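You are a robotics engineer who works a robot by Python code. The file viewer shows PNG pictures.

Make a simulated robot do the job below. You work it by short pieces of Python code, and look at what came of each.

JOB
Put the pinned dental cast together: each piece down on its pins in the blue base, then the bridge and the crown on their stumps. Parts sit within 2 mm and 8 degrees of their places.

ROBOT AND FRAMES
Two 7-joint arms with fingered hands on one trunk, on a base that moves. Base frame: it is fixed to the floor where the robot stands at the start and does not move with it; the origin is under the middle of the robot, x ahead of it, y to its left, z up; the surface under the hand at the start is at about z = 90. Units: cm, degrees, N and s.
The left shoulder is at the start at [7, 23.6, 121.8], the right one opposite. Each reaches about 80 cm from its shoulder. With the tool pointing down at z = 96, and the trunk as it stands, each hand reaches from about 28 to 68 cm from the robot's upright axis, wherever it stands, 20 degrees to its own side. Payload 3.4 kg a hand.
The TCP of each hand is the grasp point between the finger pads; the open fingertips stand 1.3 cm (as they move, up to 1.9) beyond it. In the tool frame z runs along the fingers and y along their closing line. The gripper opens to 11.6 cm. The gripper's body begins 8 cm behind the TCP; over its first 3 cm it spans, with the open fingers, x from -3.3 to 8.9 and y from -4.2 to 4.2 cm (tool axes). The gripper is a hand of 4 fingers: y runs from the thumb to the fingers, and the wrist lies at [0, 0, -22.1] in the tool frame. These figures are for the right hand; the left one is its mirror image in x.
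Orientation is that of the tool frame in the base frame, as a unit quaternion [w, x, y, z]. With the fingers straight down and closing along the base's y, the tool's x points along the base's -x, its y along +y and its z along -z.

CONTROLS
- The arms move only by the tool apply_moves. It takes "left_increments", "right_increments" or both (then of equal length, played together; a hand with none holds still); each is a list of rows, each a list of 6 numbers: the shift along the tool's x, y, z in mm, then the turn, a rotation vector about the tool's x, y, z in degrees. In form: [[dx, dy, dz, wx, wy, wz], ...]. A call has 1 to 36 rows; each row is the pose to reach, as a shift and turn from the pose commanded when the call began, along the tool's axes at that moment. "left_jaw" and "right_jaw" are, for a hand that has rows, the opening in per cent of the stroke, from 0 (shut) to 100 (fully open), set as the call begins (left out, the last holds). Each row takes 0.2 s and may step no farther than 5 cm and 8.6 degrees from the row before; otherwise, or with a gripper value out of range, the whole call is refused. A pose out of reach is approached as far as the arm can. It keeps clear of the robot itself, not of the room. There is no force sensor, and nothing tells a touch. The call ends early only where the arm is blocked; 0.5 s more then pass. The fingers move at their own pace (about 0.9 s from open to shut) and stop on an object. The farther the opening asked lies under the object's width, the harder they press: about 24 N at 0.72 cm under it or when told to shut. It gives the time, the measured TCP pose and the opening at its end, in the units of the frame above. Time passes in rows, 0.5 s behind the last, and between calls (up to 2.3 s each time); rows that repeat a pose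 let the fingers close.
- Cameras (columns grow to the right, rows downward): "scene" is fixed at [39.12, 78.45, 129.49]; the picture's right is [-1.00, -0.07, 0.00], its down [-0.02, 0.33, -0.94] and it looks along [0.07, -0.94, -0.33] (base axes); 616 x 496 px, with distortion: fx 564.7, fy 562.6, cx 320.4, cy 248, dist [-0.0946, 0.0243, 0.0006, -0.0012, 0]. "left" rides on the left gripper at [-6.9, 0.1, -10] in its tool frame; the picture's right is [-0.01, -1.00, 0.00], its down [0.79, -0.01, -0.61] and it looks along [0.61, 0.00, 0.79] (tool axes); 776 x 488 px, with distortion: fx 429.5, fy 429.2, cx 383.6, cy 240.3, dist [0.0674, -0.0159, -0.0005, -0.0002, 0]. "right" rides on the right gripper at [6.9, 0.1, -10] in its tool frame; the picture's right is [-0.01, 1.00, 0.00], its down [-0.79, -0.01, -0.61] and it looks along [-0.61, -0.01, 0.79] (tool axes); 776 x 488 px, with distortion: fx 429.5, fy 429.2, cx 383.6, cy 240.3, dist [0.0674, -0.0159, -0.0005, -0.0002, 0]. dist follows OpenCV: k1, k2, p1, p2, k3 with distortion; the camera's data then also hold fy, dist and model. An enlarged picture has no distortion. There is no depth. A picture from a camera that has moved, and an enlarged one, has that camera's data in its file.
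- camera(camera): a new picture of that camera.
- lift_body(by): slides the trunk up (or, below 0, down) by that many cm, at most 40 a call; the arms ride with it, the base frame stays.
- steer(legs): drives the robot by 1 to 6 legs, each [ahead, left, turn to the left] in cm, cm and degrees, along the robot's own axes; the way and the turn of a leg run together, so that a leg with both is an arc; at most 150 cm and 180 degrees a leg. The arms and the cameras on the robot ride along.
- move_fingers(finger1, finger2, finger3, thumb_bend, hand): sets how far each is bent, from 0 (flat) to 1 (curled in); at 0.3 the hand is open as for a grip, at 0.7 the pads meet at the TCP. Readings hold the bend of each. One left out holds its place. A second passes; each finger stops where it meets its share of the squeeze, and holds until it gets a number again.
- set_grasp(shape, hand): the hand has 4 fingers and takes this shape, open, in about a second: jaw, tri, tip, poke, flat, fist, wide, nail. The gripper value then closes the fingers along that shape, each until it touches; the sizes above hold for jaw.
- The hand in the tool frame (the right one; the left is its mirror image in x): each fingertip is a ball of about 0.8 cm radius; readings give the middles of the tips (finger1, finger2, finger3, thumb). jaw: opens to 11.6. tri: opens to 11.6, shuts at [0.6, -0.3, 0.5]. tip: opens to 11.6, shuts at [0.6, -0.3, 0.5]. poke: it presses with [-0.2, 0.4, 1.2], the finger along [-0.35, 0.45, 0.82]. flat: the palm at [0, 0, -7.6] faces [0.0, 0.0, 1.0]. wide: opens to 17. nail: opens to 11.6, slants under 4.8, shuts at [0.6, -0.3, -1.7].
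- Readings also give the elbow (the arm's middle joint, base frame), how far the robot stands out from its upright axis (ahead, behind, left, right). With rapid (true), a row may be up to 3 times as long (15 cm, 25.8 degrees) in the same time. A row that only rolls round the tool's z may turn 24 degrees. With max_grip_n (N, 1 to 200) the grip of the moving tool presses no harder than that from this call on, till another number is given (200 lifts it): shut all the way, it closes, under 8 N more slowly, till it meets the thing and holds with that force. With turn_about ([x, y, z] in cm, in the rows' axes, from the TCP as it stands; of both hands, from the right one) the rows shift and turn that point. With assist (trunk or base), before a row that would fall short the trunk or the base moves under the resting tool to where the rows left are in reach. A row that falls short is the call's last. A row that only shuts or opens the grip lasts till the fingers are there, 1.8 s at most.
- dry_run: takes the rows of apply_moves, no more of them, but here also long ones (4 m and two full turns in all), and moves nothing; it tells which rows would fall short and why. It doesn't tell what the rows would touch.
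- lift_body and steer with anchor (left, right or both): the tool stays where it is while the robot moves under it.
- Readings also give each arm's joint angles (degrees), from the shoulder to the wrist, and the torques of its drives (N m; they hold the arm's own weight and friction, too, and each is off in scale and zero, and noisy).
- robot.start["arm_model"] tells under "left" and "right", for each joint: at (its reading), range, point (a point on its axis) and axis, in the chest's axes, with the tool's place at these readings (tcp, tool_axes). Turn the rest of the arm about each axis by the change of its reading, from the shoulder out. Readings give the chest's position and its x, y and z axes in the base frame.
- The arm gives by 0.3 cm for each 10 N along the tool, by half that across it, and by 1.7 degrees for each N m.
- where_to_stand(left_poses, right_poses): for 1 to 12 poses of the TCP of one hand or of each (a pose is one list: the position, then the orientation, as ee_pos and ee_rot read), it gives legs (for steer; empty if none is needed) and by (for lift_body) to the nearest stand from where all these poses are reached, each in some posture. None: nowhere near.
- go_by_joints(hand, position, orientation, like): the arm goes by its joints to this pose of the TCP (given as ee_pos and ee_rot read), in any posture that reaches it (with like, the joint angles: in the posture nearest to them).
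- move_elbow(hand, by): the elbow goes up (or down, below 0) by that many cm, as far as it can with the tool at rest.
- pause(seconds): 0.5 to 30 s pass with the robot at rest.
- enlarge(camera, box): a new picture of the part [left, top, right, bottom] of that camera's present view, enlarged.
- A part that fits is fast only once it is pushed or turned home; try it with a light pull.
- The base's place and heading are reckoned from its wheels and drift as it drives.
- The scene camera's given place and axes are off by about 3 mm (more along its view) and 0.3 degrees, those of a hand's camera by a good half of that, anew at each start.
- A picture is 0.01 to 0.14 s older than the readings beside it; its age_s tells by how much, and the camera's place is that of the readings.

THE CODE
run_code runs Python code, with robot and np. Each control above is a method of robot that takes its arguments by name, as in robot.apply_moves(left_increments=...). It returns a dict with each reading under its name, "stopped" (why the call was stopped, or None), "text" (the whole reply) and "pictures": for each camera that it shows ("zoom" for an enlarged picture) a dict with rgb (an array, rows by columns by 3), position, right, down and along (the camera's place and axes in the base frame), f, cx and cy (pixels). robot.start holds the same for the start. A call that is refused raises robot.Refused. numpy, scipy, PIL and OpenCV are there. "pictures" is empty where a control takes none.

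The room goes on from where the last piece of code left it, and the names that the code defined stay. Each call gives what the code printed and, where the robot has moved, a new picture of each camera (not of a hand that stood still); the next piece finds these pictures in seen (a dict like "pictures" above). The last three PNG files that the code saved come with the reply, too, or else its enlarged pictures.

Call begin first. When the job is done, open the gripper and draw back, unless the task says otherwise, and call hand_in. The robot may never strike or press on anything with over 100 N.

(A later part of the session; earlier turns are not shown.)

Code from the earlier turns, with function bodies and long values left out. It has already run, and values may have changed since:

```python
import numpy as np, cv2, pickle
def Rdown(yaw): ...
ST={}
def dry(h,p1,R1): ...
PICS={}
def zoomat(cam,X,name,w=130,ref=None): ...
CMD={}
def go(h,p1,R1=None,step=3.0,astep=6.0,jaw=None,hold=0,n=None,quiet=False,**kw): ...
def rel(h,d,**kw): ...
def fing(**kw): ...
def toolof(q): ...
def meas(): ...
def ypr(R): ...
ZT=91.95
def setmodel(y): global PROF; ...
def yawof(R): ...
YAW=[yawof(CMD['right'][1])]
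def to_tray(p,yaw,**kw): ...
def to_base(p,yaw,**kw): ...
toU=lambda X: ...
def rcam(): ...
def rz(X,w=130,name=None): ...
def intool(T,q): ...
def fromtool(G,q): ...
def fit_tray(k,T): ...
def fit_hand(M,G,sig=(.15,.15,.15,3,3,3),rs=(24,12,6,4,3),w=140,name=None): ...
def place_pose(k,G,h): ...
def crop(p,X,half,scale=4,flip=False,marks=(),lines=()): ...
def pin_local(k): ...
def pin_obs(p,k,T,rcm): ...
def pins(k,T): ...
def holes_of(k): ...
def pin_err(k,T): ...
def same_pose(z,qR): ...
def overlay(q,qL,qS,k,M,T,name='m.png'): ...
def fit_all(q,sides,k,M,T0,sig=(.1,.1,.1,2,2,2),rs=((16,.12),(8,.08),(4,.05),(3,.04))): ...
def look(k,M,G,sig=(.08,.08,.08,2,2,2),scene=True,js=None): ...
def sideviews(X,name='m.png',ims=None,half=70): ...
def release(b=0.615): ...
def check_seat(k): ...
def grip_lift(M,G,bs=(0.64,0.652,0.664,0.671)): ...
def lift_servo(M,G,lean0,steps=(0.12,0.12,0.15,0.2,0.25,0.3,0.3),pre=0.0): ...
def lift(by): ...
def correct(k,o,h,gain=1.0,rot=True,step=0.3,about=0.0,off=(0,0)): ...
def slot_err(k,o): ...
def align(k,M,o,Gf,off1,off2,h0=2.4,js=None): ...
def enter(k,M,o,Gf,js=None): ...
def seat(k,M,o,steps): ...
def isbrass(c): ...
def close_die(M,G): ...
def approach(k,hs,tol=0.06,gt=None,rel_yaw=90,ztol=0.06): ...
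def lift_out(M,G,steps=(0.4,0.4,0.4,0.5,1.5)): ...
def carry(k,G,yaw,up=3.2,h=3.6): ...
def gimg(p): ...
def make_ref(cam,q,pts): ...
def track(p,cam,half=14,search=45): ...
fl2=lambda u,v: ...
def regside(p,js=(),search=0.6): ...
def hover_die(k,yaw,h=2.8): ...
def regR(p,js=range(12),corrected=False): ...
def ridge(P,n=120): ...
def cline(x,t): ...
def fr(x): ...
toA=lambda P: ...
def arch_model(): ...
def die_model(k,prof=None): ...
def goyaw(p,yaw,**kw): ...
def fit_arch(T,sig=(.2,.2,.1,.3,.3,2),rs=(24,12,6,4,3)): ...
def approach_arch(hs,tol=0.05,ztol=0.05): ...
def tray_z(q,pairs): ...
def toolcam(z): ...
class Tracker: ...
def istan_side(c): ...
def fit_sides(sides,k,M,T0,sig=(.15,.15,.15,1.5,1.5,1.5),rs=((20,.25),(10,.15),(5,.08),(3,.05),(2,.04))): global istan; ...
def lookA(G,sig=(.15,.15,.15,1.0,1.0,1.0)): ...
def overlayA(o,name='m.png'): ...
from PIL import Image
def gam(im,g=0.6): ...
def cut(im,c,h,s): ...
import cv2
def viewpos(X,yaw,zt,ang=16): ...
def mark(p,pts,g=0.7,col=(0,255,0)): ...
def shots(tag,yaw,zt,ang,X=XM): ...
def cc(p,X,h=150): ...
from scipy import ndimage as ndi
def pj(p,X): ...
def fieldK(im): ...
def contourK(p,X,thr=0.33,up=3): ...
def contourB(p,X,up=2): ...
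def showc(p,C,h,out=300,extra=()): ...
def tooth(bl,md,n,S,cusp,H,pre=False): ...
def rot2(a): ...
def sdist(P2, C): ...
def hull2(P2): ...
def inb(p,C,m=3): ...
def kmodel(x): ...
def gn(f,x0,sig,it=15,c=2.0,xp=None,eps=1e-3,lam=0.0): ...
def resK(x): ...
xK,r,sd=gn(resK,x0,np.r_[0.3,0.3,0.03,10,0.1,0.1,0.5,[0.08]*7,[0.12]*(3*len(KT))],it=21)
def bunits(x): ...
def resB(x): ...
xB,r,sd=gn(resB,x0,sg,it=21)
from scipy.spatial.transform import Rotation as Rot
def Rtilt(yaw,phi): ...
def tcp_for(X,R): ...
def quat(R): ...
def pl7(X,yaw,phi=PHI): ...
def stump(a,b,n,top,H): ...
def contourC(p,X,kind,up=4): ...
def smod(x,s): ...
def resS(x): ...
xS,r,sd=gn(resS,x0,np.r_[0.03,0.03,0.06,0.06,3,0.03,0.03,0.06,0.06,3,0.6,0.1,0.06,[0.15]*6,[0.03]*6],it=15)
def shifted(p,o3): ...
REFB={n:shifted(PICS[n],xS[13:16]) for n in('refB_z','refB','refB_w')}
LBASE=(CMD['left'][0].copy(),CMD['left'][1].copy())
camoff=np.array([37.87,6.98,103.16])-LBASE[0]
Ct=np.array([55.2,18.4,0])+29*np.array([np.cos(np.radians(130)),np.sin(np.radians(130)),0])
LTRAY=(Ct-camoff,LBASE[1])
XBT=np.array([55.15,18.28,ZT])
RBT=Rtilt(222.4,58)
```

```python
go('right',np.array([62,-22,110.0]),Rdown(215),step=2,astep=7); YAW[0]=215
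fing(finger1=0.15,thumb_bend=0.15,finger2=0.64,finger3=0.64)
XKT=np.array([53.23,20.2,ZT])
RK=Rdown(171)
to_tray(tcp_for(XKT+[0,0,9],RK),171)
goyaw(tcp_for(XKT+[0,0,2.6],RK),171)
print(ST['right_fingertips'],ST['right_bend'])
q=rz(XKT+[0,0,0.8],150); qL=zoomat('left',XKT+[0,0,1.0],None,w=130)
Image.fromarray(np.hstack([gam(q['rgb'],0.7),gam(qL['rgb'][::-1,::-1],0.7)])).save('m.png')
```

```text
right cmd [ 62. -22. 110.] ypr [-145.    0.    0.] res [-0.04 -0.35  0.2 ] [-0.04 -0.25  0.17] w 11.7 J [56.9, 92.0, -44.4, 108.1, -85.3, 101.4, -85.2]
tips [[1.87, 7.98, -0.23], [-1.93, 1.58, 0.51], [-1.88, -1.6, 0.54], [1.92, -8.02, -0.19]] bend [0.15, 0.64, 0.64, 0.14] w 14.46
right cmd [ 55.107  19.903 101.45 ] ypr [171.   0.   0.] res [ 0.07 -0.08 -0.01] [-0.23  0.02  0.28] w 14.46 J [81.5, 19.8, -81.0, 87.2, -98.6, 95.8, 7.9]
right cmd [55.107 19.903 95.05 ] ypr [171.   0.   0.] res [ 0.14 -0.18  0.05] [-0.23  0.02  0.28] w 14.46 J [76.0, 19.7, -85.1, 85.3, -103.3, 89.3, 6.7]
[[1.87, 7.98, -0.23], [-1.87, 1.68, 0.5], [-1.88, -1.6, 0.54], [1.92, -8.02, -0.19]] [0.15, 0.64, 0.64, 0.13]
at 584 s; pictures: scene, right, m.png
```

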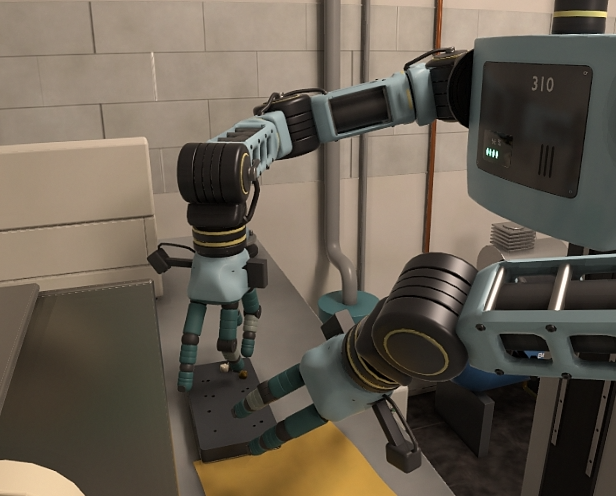

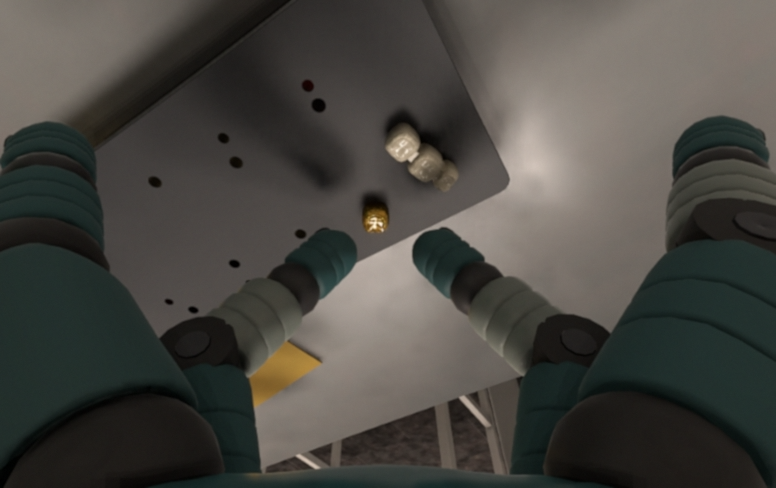

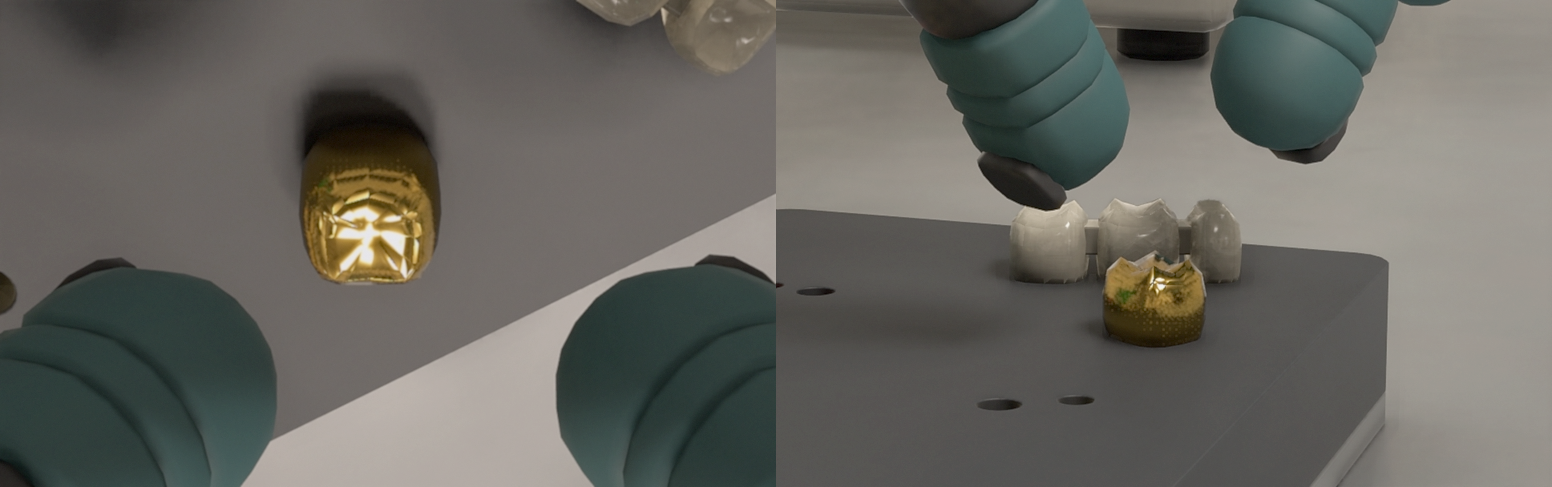

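```python
KV=tooth(xK[5],xK[4],xK[6],[xK[7],xK[8],1.0,xK[9],xK[10],xK[11]],xK[12],xK[13])   # x = wider (buccal-lingual) axis
BU=bunits(xB)
def tealF(p):
    f=cv2.GaussianBlur(p['rgb'].astype(np.float32),(0,0),0.7)
    return (f[...,1]+f[...,2]-2*f[...,0])/(f.sum(-1)/3+15)
def tealpts(p,thr=0.22,up=2):
    F=cv2.resize(tealF(p),None,fx=up,fy=up,interpolation=cv2.INTER_LINEAR); m=ndi.binary_opening(ndi.binary_fill_holes(F>thr),iterations=2)
    cs,_=cv2.findContours(m.astype(np.uint8),cv2.RETR_EXTERNAL,cv2.CHAIN_APPROX_NONE)
    C=np.vstack([c[:,0,:] for c in cs if len(c)>80]); return inb(p,(C+0.5)/up-0.5)
def ballfit(p,C,Xc,dirn,r=0.8,free_r=False):
    c=pj(p,Xc); s=p['f']/np.dot(Xc-p['position'],p['along']); dd=pj(p,Xc+0.3*dirn)-c; dd/=np.linalg.norm(dd); R_=r*s
    for tol in (0.3,0.2,0.12,0.06,0.04,0.03):
        D=C-c; L=np.linalg.norm(D,axis=1); ok=(abs(L-R_)<tol*s)&((D@dd)/L>0.05)
        if ok.sum()<10: return None
        U=D[ok]/L[ok,None]; J=np.c_[U,np.ones(ok.sum())] if free_r else U
        d=np.linalg.lstsq(J,L[ok]-R_,rcond=None)[0]; c=c+d[:2]
        if free_r: R_+=d[2]
    return c,R_/s,C[ok],s
def tipsW(q):
    P,R=toolof(q) if False else (np.array(q['ST']['right_ee_pos']),Rot.from_quat(np.roll(q['ST']['right_ee_rot'],-1)).as_matrix())
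    b=q['ST']['right_bend']; T=np.array(q['ST']['right_fingertips'])
    tips=[np.array([-1.9,T[1][1],0.5]),np.array([-1.9,T[2][1],0.5])]
    dirs=[np.array([0,-0.62,0.78]),np.array([0,0.62,0.78])]
    return P,R,[P+R@t for t in tips],[R@d for d in dirs]
P,R,tw,dw=tipsW(q); ims=[]
for p in (q,qL):
    C=tealpts(p); im=gam(p['rgb'],0.7).copy()
    for i in(0,1):
        for fr in(True,False):
            b=ballfit(p,C,tw[i],dw[i],free_r=fr); print(p['cam'],i,fr,np.round((b[0]-pj(p,tw[i]))/b[3],3),round(b[1],3),len(b[2]))
        cv2.circle(im,tuple(int(v*16) for v in b[0]),int(b[1]*b[3]*16),(255,0,255),1,cv2.LINE_AA,4)
        for u in b[2]: im[int(round(u[1])),int(round(u[0]))]=(0,255,0)
    ims.append(im)
Image.fromarray(np.hstack([ims[0],ims[1][::-1,::-1]])).save('m.png')
```

```text
right 0 True [ 0.106 -0.057] 0.788 687
right 0 False [ 0.117 -0.047] 0.8 691
right 1 True [ 0.072 -0.073] 0.789 692
right 1 False [ 0.061 -0.064] 0.8 695
left 0 True [-0.041 -0.075] 0.805 405
left 0 False [-0.038 -0.08 ] 0.8 403
left 1 True [-0.139 -0.147] 0.64 233
left 1 False [ 0.014 -0.066] 0.8 178
at 584 s; pictures: m.png
```

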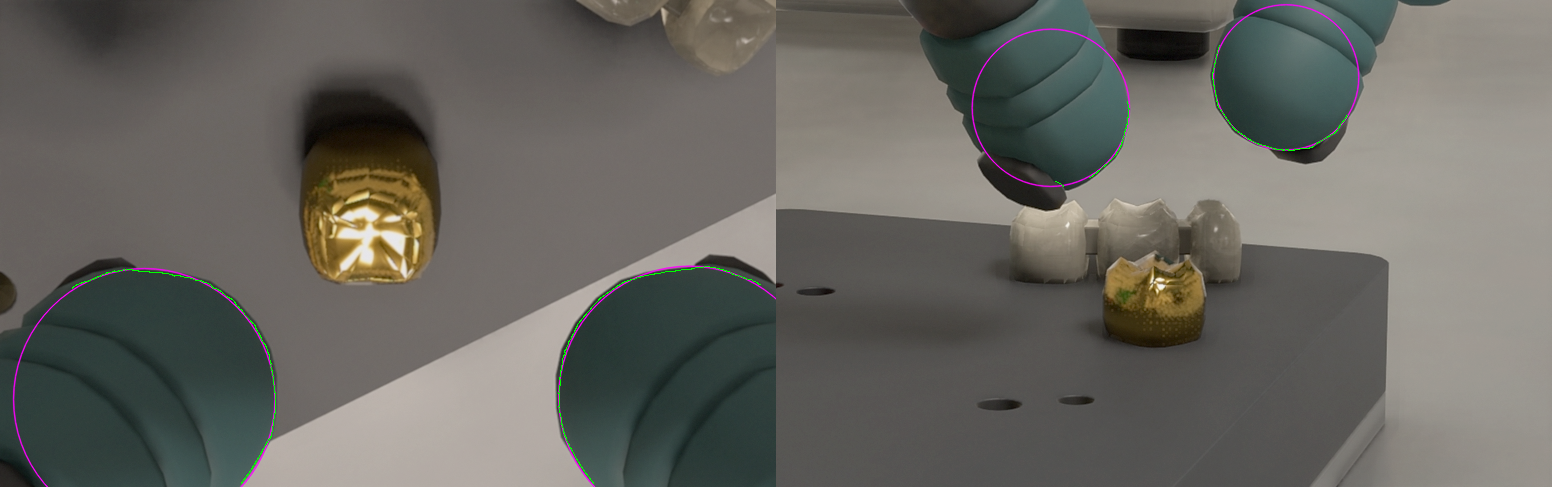

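```python
def rayd(p,uv):
    d=p['along']+p['right']*(uv[0]-p['cx'])/p['f']+p['down']*(uv[1]-p['cy'])/p['f']; return d/np.linalg.norm(d)
def tri2(ps,uvs):
    Am=np.zeros((3,3)); b=np.zeros(3)
    for p,uv in zip(ps,uvs):
        d=rayd(p,uv); Q=np.eye(3)-np.outer(d,d); Am+=Q; b+=Q@p['position']
    return np.linalg.solve(Am,b)
def dark_or_teal(p,dil=3):
    return ndi.binary_dilation(tealF(p)>0.12,iterations=dil)
def goldpts(p,X,thr=0.6,up=2,rad=0.95):
    f=cv2.GaussianBlur(p['rgb'].astype(np.float32),(0,0),0.8)
    F=(f[...,0]-f[...,2])/(f.sum(-1)/3+8)
    F=cv2.resize(F,None,fx=up,fy=up,interpolation=cv2.INTER_LINEAR)
    c=(pj(p,X)+0.5)*up; s=p['f']/np.dot(X-p['position'],p['along'])*up
    yy,xx=np.mgrid[:F.shape[0],:F.shape[1]]
    m=(F>thr)&((xx-c[0])**2+(yy-c[1])**2<(rad*s)**2)
    m=ndi.binary_opening(ndi.binary_fill_holes(ndi.binary_closing(m,iterations=2)),iterations=2)
    cs,_=cv2.findContours(m.astype(np.uint8),cv2.RETR_EXTERNAL,cv2.CHAIN_APPROX_NONE)
    if not cs: return np.zeros((0,2))
    C=inb(p,(max(cs,key=cv2.contourArea)[:,0,:]+0.5)/up-0.5)
    occ=dark_or_teal(p); return C[~occ[np.round(C[:,1]).astype(int),np.round(C[:,0]).astype(int)]]
def mkT(X,yaw): T=np.eye(4); T[:3,:3]=rot2(yaw); T[:3,3]=X; return T
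def app(T,V): return np.asarray(V)@T[:3,:3].T+T[:3,3]
def stepT(T,x,c=(0,0,0.4)):
    # x: world shift, world rotvec (deg) about model point c
    Rm=Rot.from_rotvec(np.radians(x[3:6])).as_matrix(); C=app(T,np.array(c,float)); T2=np.eye(4)
    T2[:3,:3]=Rm@T[:3,:3]; T2[:3,3]=C+Rm@(T[:3,3]-C)+x[:3]; return T2
def silres(p,U,T,C):
    sc=np.dot(T[:3,3]-p['position'],p['along'])/p['f']
    return np.min([sdist(pj(p,app(T,u)),C) for u in U],0)*sc/max(0.008,0.7*sc)
def fit1(p,U,T0,C,sig=(0.3,0.3,0.3,0.01,0.01,5)):
    C=C[::max(1,len(C)//120)]
    x,r,sd=gn(lambda x:silres(p,U,stepT(T0,x),C),np.zeros(6),sig,it=12)
    return stepT(T0,x),np.median(abs(r))
def whitepts(p,X,up=2):
    f=cv2.GaussianBlur(p['rgb'].astype(np.float32),(0,0),0.8)
    F=cv2.resize((f[...,0]-f[...,2])/(f.sum(-1)/3+8),None,fx=up,fy=up,interpolation=cv2.INTER_LINEAR)
    return F
def pinchview(T0,U,getpts,name='m.png',wR=150,show=True):
    Xc=app(T0,[0,0,0.4]); q=rz(Xc+[0,0,0.3],wR); qL=zoomat('left',Xc+[0,0,0.5],None,w=130)
    P,R,tw,dw=tipsW(q); uv=[]; ims=[]; Ts=[]
    for p in(q,qL):
        Ct=tealpts(p); bs=[ballfit(p,Ct,tw[i],dw[i]) for i in(0,1)]
        C=getpts(p,T0); T,e=fit1(p,U,T0,C,sig=(0.3,0.3,0.3,0.01,0.01,5 if p is q else 0.5)); Ts.append(T)
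        uv.append([pj(p,app(T,[0,0,0.4]))]+[b[0] if b else None for b in bs])
        im=gam(p['rgb'],0.7).copy()
        for b in bs:
            if b: cv2.circle(im,tuple(int(v*16) for v in b[0]),int(b[1]*b[3]*16),(255,0,255),1,cv2.LINE_AA,4)
        for u in U: cv2.polylines(im,[np.round(hull2(pj(p,app(T,u)))*16).astype(np.int32)],True,(255,0,255),1,cv2.LINE_AA,4)
        for u in C[::3]: im[int(round(u[1])),int(round(u[0]))]=(0,255,0)
        ims.append(im)
    Xk=tri2((q,qL),(uv[0][0],uv[1][0])); Bs=[tri2((q,qL),(uv[0][i],uv[1][i])) if uv[1][i] is not None and uv[0][i] is not None else None for i in(1,2)]
    base=Xk-np.array([0,0,0.4]); T=Ts[0].copy(); T[:3,3]=base
    ey=R[:,1].copy(); ey[2]=0; ey/=np.linalg.norm(ey); ex=np.cross(ey,[0,0,-1.0]); Fm=np.stack([ex,ey,[0,0,1.0]],1)
    rel_=[None if b is None else Fm.T@(b-base) for b in Bs]
    yaw=np.degrees(np.arctan2(T[1,0],T[0,0]))
    print('part',np.round(base,3),'yaw %.1f'%yaw,'balls rel (x,y,z)',[None if b is None else np.round(b,3).tolist() for b in rel_])
    if show: Image.fromarray(np.hstack([ims[0],ims[1][::-1,::-1]])).save(name)
    return dict(T=T,rel=rel_,F=Fm,q=q,qL=qL,uv=uv,ims=ims,Ts=Ts)
gK=lambda p,T:goldpts(p,app(T,[0,0,0.4]),thr=0.45,rad=1.1)
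TK=mkT(XKT,171); v=pinchview(TK,[KV],gK); TK=v['T']
```

```text
part [53.333 20.217 91.932] yaw 170.5 balls rel (x,y,z) [[0.089, 1.988, 2.592], [0.108, -1.359, 2.584]]
at 584 s; pictures: m.png
```

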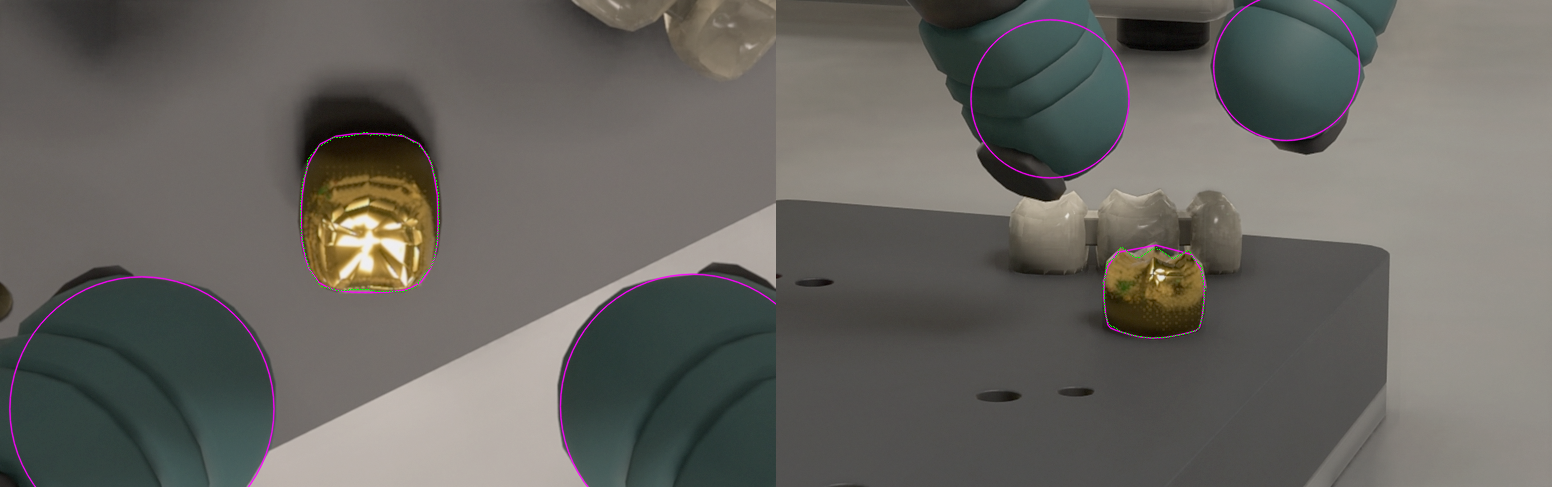

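```python
def tealpts(p,thr=0.16,up=2):
    F=cv2.resize(tealF(p),None,fx=up,fy=up,interpolation=cv2.INTER_LINEAR); m=ndi.binary_opening(ndi.binary_fill_holes(F>thr),iterations=2)
    cs,_=cv2.findContours(m.astype(np.uint8),cv2.RETR_EXTERNAL,cv2.CHAIN_APPROX_NONE)
    C=np.vstack([c[:,0,:] for c in cs if len(c)>80]); return inb(p,(C+0.5)/up-0.5)
def center(v,h,gain=1.0,x=0.0,step=0.4):
    m=np.mean([b for b in v['rel'] if b is not None],0); d=np.array([(x-m[0])*gain,-m[1]*gain,h-m[2]])
    rel('right',v['F']@d,step=step,quiet=True)
center(v,1.4); v=pinchview(TK,[KV],gK); TK=v['T']
```

```text
part [53.316 20.217 91.946] yaw 171.2 balls rel (x,y,z) [[-0.019, 1.705, 1.507], [-0.014, -1.63, 1.504]]
at 585 s; pictures: scene, right, m.png
```

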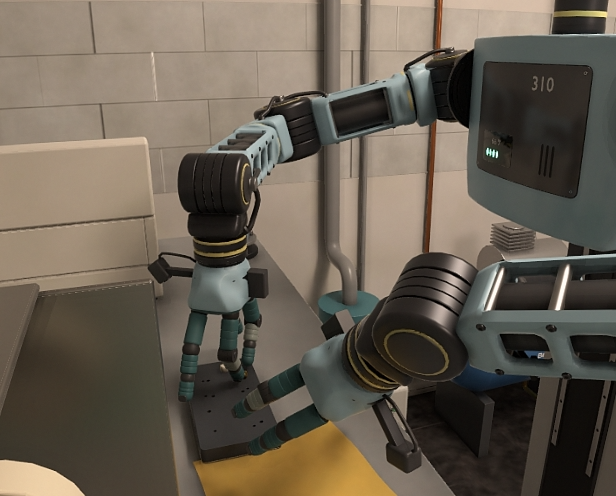

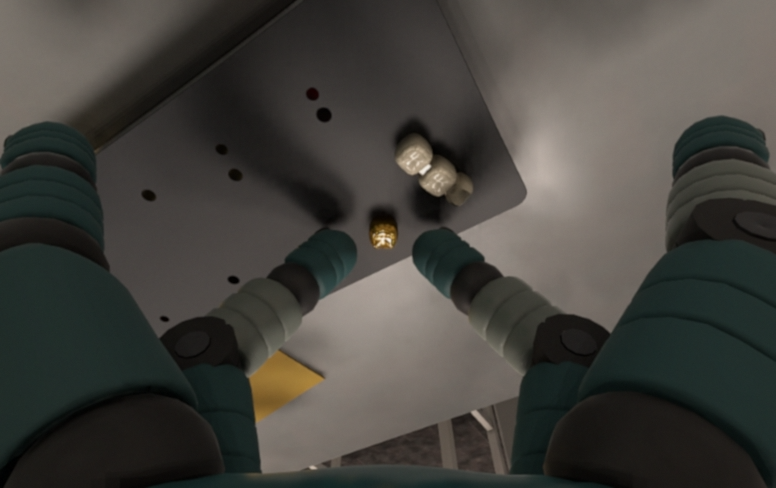

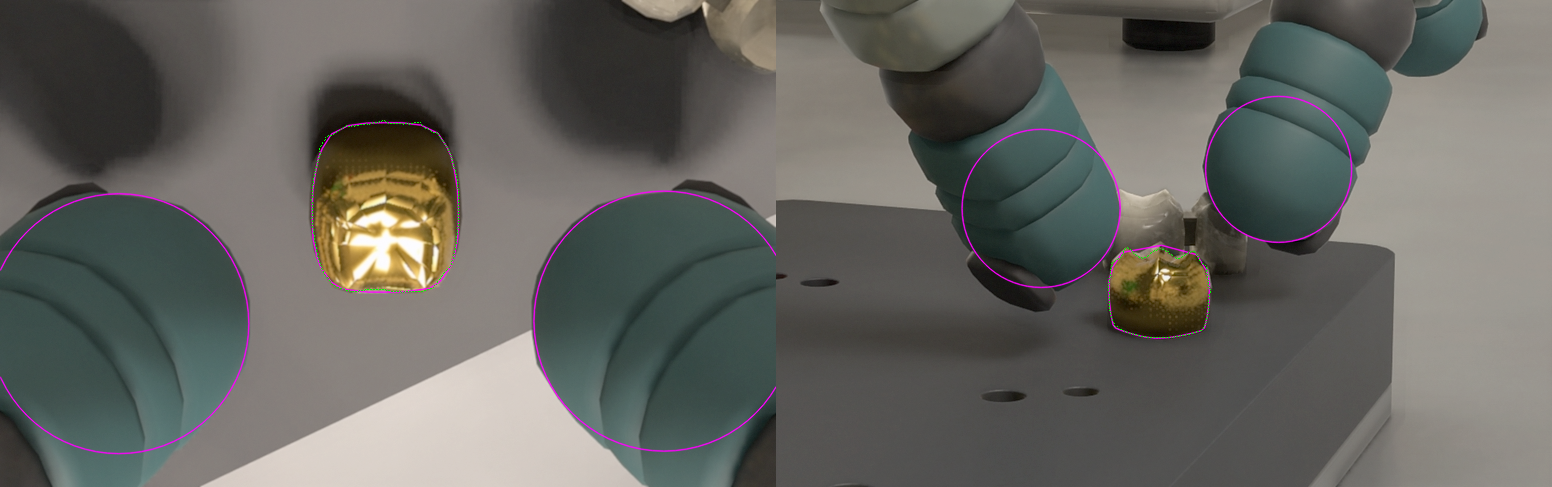

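```python
fing(finger2=0.66,finger3=0.66)
v=pinchview(TK,[KV],gK,show=False)
center(v,1.06,gain=0.7,step=0.2); v=pinchview(TK,[KV],gK); TK=v['T']
```

```text
tips [[1.87, 7.98, -0.23], [-1.88, 1.37, 0.45], [-1.91, -1.45, 0.51], [1.92, -8.02, -0.19]] bend [0.15, 0.66, 0.66, 0.13] w 14.46
part [53.297 20.211 91.951] yaw 170.8 balls rel (x,y,z) [[-0.007, 1.436, 1.478], [0.004, -1.406, 1.484]]
part [53.25  20.311 91.948] yaw 170.8 balls rel (x,y,z) [[0.005, 1.435, 1.073], [0.017, -1.399, 1.075]]
at 587 s; pictures: scene, right, m.png
```

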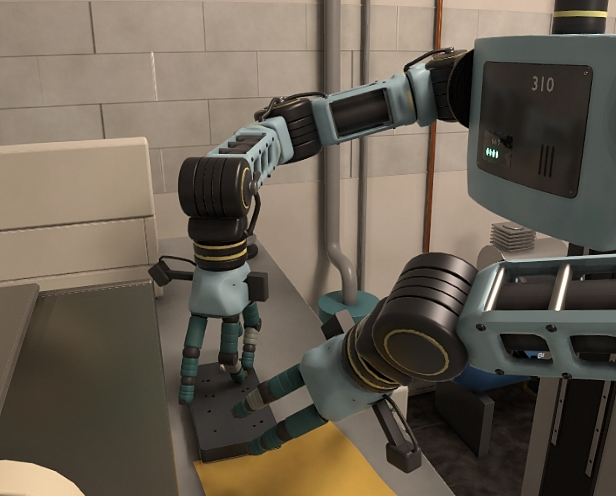

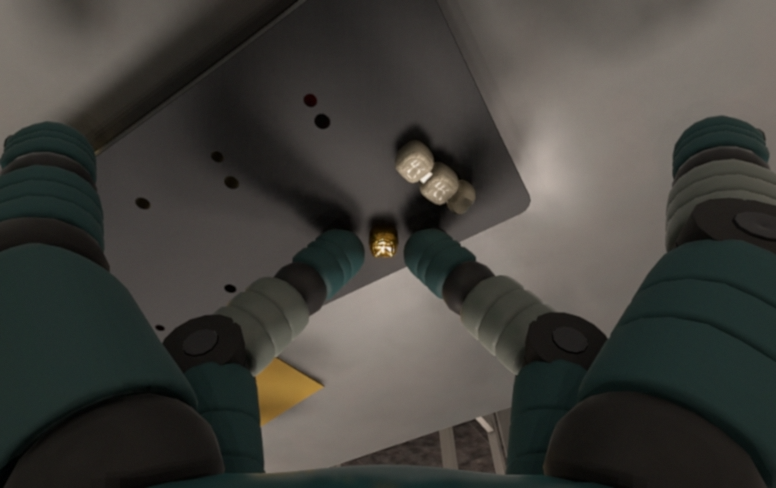

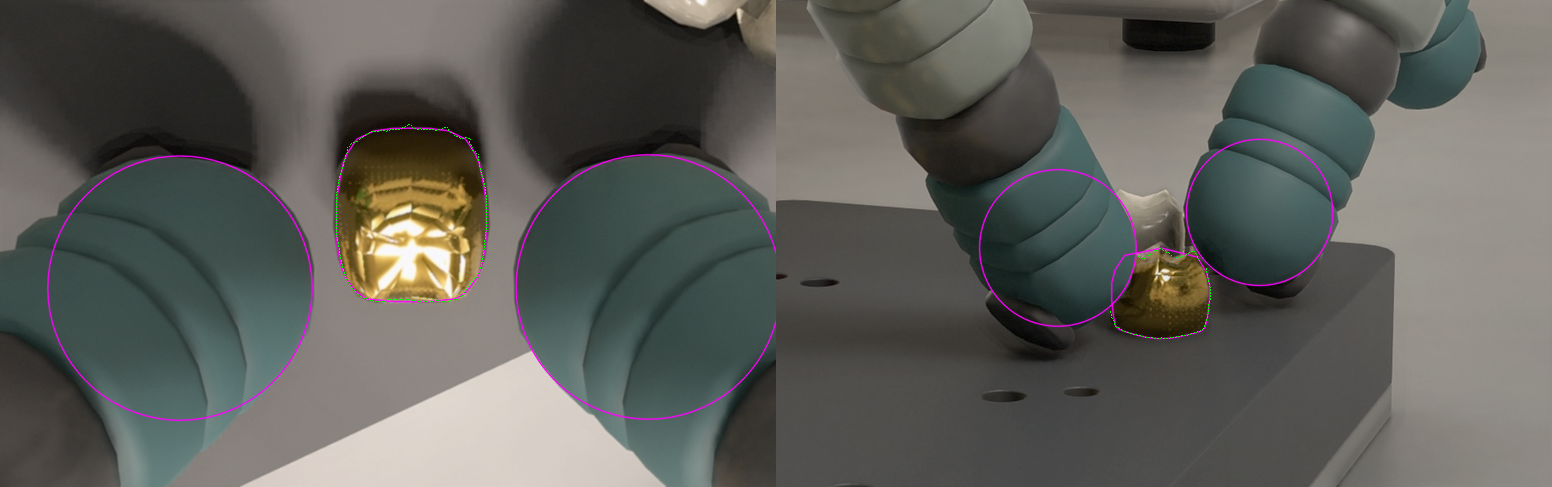

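```python
center(v,1.0,gain=0.5,step=0.1)
fing(finger2=0.675,finger3=0.675)
v=pinchview(TK,[KV],gK); TK=v['T']
```

```text
tips [[1.87, 7.98, -0.23], [-1.9, 1.29, 0.58], [-1.94, -1.07, 0.37], [1.92, -8.02, -0.19]] bend [0.15, 0.67, 0.68, 0.13] w 14.46
part [53.296 20.122 91.92 ] yaw 170.1 balls rel (x,y,z) [[-0.051, 1.206, 0.974], [-0.037, -1.166, 1.085]]
at 588 s; pictures: scene, m.png
```

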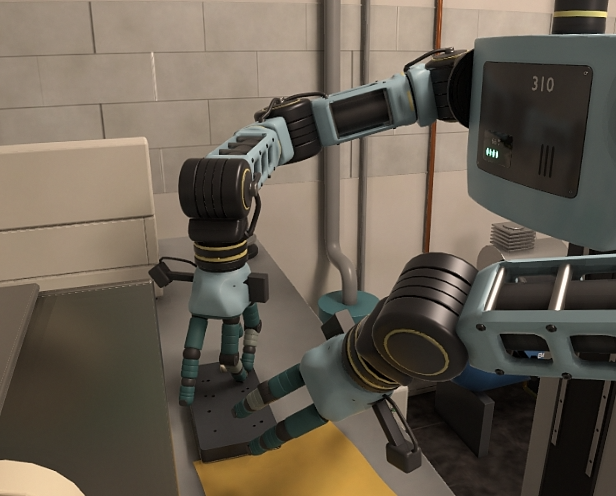

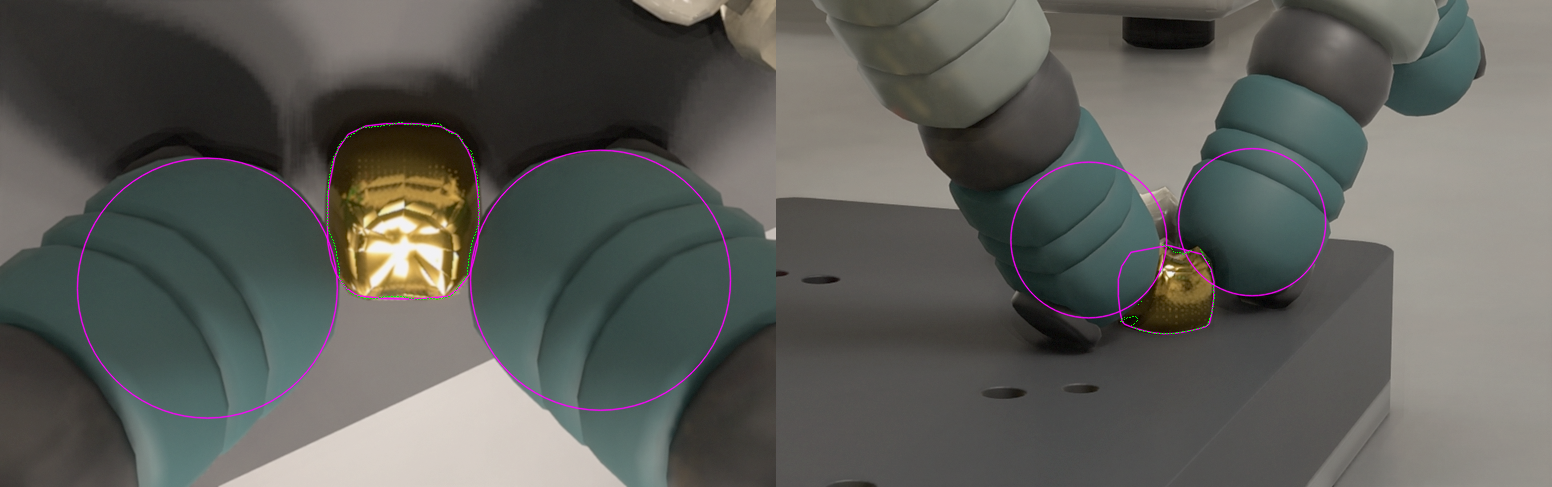

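```python
fing(finger2=0.687,finger3=0.687)
v1=pinchview(TK,[KV],gK,show=False)
rel('right',[0,0,0.3],step=0.1,quiet=True)
v2=pinchview(TK,[KV],gK,show=False)
Image.fromarray(np.vstack([np.hstack([u['ims'][0],u['ims'][1][::-1,::-1]]) for u in(v1,v2)])).save('m.png')
```

```text
tips [[1.87, 7.98, -0.23], [-1.86, 1.07, 0.53], [-1.87, -1.15, 0.49], [1.92, -8.02, -0.19]] bend [0.15, 0.68, 0.68, 0.13] w 14.46
part [53.337 20.195 91.921] yaw 170.2 balls rel (x,y,z) [[-0.072, 1.108, 0.966], [-0.057, -1.079, 1.033]]
part [53.319 20.325 91.949] yaw 170.1 balls rel (x,y,z) [[-0.039, 1.151, 1.222], [-0.035, -1.076, 1.304]]
at 591 s; pictures: scene, m.png
```

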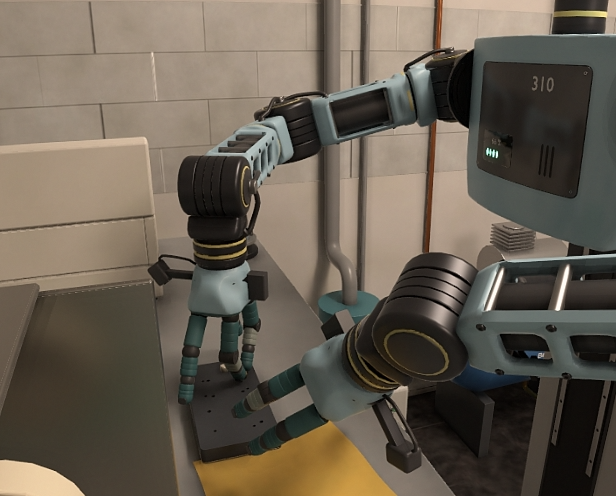

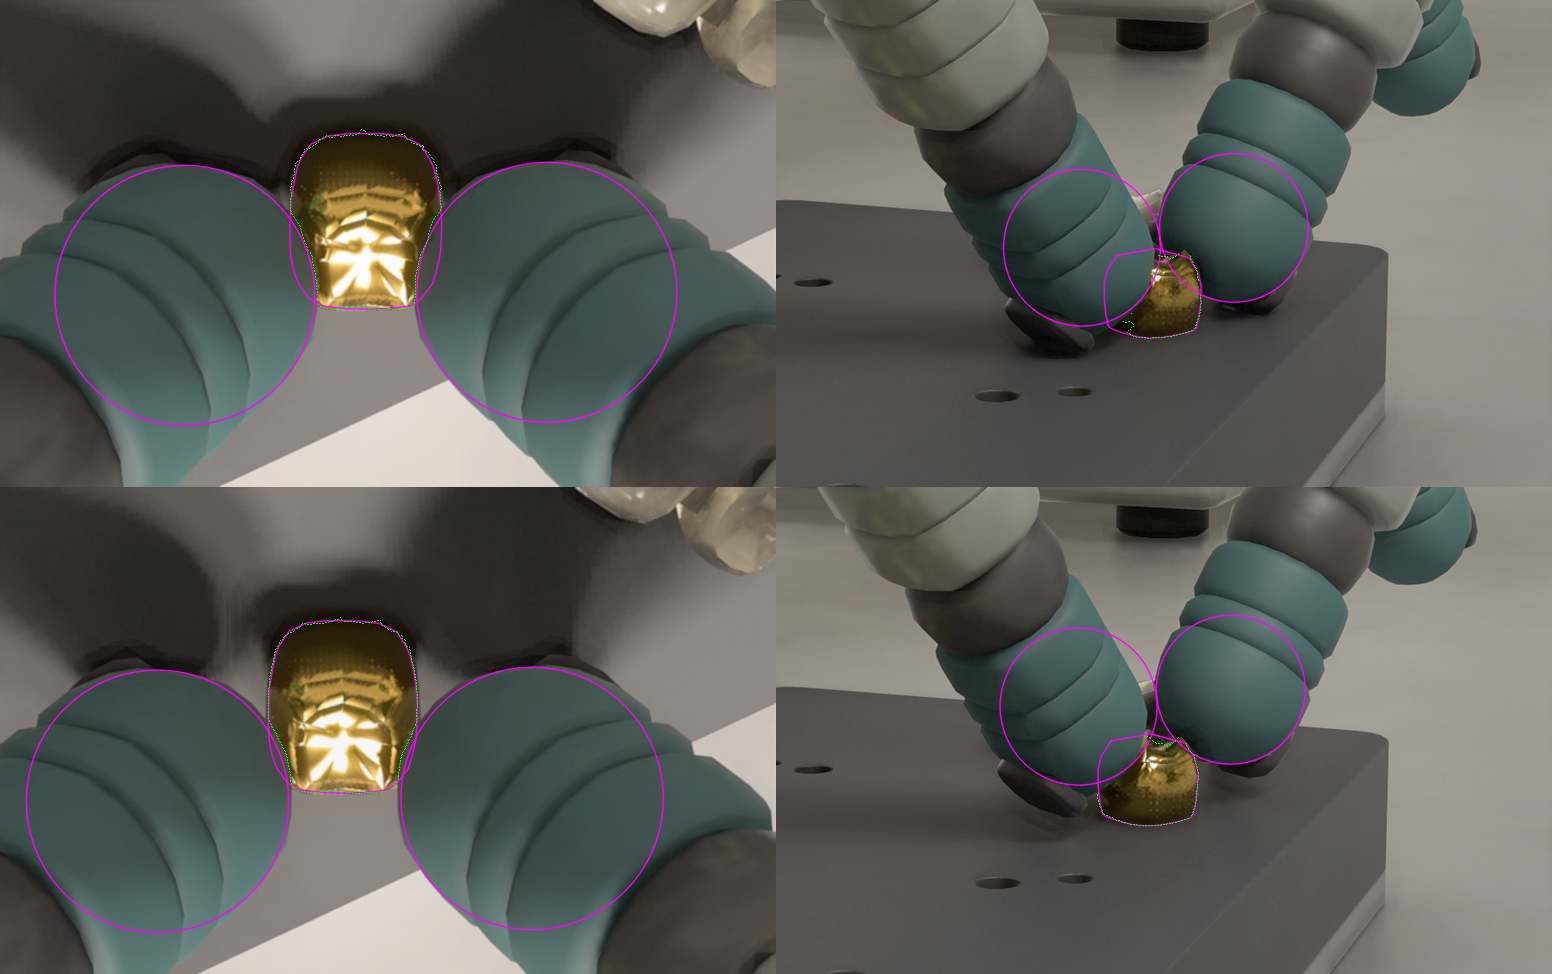

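```python
fing(finger2=0.66,finger3=0.66)
v=pinchview(TK,[KV],gK,show=False); TK=v['T']
center(v,1.0,gain=0.8,step=0.15)
v=pinchview(TK,[KV],gK,show=False); TK=v['T']
Image.fromarray(np.hstack([v['ims'][0],v['ims'][1][::-1,::-1]])).save('m.png')
```

```text
tips [[1.87, 7.98, -0.23], [-1.91, 1.42, 0.5], [-1.93, -1.38, 0.48], [1.92, -8.02, -0.19]] bend [0.15, 0.66, 0.66, 0.13] w 14.46
part [53.323 20.322 91.947] yaw 170.9 balls rel (x,y,z) [[-0.074, 1.404, 1.246], [-0.05, -1.416, 1.285]]
part [53.37  20.295 91.916] yaw 170.7 balls rel (x,y,z) [[0.05, 1.389, 1.054], [0.073, -1.438, 1.078]]
at 592 s; pictures: scene, m.png
```

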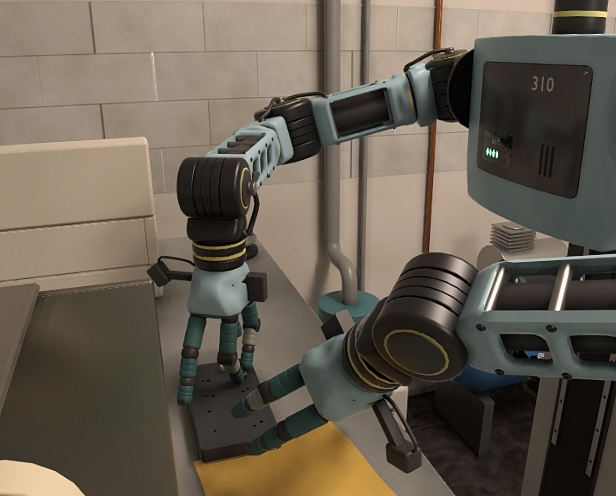

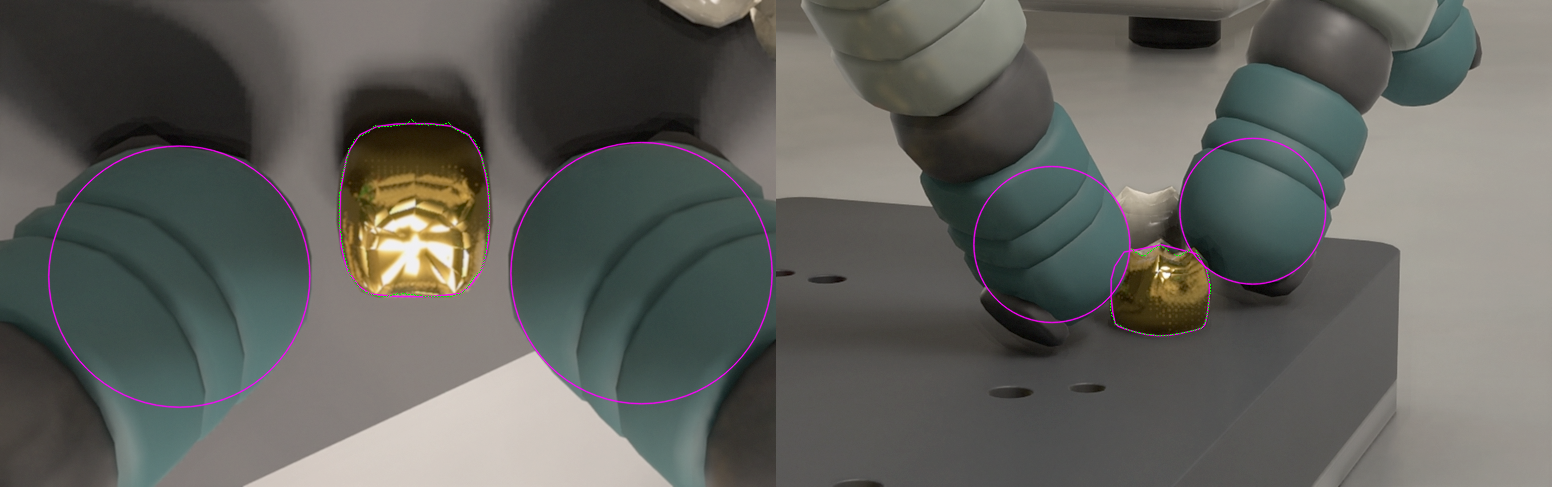

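```python
center(v,0.97,gain=0.6,step=0.1)
v0=pinchview(TK,[KV],gK,show=False)
fing(finger2=0.68,finger3=0.68)
fing(finger2=0.698,finger3=0.698)
v1=pinchview(TK,[KV],gK,show=False)
lift(0.25)
v2=pinchview(TK,[KV],gK,show=False)
Image.fromarray(np.vstack([np.hstack([u['ims'][0],u['ims'][1][::-1,::-1]]) for u in(v1,v2)])).save('m.png')
```

```text
part [53.351 20.218 91.928] yaw 170.7 balls rel (x,y,z) [[-0.001, 1.484, 0.95], [0.019, -1.334, 0.968]]
tips [[1.87, 7.98, -0.23], [-1.91, 1.24, 0.49], [-1.9, -1.0, 0.37], [1.92, -8.02, -0.19]] bend [0.15, 0.67, 0.69, 0.13] w 14.46
tips [[1.87, 7.98, -0.23], [-1.91, 1.01, 0.46], [-1.9, -1.07, 0.49], [1.92, -8.02, -0.19]] bend [0.15, 0.69, 0.68, 0.13] w 14.46
part [53.366 20.114 91.901] yaw 161.3 balls rel (x,y,z) [[-0.041, 1.043, 0.965], [-0.016, -0.975, 1.05]]
part [53.295 20.356 91.911] yaw 171.0 balls rel (x,y,z) [[-0.068, 0.909, 1.191], [-0.063, -0.872, 1.214]]
at 597 s; pictures: scene, m.png
```

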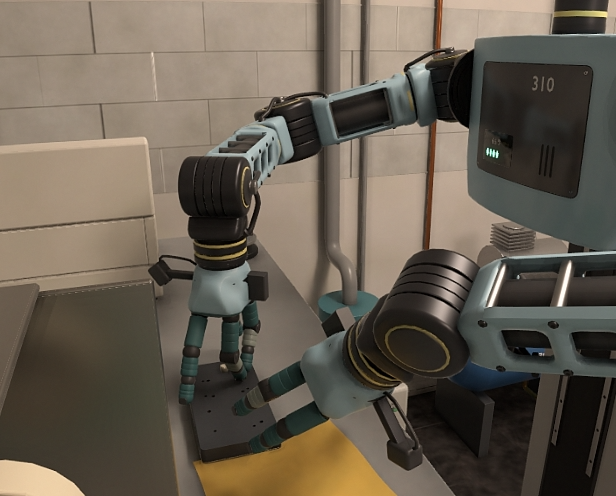

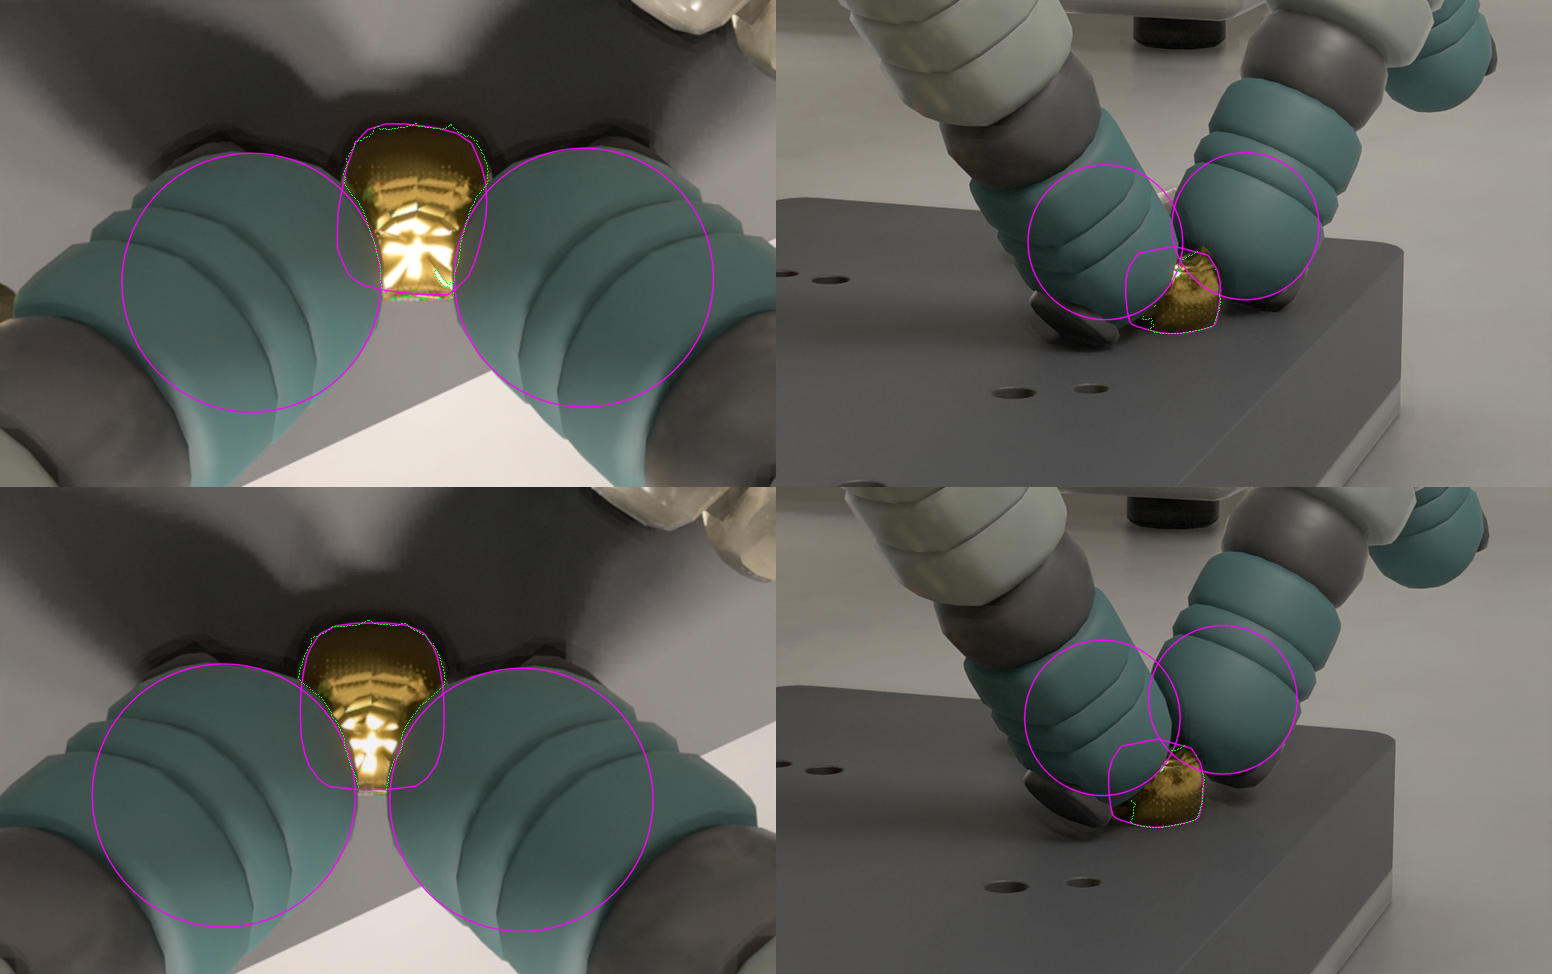

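```python
fing(finger2=0.66,finger3=0.66)
lift(-0.25)
TK=mkT([53.32,20.25,91.93],171)
v=pinchview(TK,[KV],gK,show=False); TK=v['T']
center(v,1.08,gain=0.8,step=0.15)
v=pinchview(TK,[KV],gK,show=False); TK=v['T']
fing(finger2=0.672,finger3=0.672); fing(finger2=0.686,finger3=0.686)
v1=pinchview(TK,[KV],gK,show=False)
d81=np.array([np.cos(np.radians(81)),np.sin(np.radians(81)),0])
rel('right',d81*0.7,step=0.12,quiet=True)
TK[:3,3]+=d81*0.7
v2=pinchview(TK,[KV],gK,show=False)
def two(*vs): Image.fromarray(np.vstack([np.hstack([u['ims'][0],u['ims'][1][::-1,::-1]]) for u in vs])).save('m.png')
two(v1,v2)
```

```text
tips [[1.87, 7.98, -0.23], [-1.88, 1.34, 0.46], [-1.95, -1.28, 0.49], [1.92, -8.02, -0.19]] bend [0.15, 0.66, 0.66, 0.13] w 14.46
part [53.295 20.307 91.772] yaw 170.5 balls rel (x,y,z) [[-0.069, 1.45, 0.961], [-0.056, -1.337, 0.987]]
part [53.29  20.295 91.795] yaw 171.0 balls rel (x,y,z) [[-0.072, 1.452, 0.977], [-0.058, -1.335, 0.978]]
tips [[1.87, 7.98, -0.23], [-1.87, 1.27, 0.43], [-1.9, -1.29, 0.27], [1.92, -8.02, -0.19]] bend [0.15, 0.67, 0.67, 0.13] w 14.46
tips [[1.87, 7.98, -0.23], [-1.98, 1.2, 0.35], [-1.93, -1.0, 0.37], [1.92, -8.02, -0.19]] bend [0.15, 0.67, 0.69, 0.13] w 14.46
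part [53.363 20.042 91.846] yaw 168.5 balls rel (x,y,z) [[-0.078, 1.125, 0.983], [-0.058, -1.08, 1.061]]
part [53.593 20.892 91.869] yaw 170.7 balls rel (x,y,z) [[-0.048, 1.127, 1.031], [-0.037, -1.114, 1.094]]
at 603 s; pictures: scene, right, m.png
```

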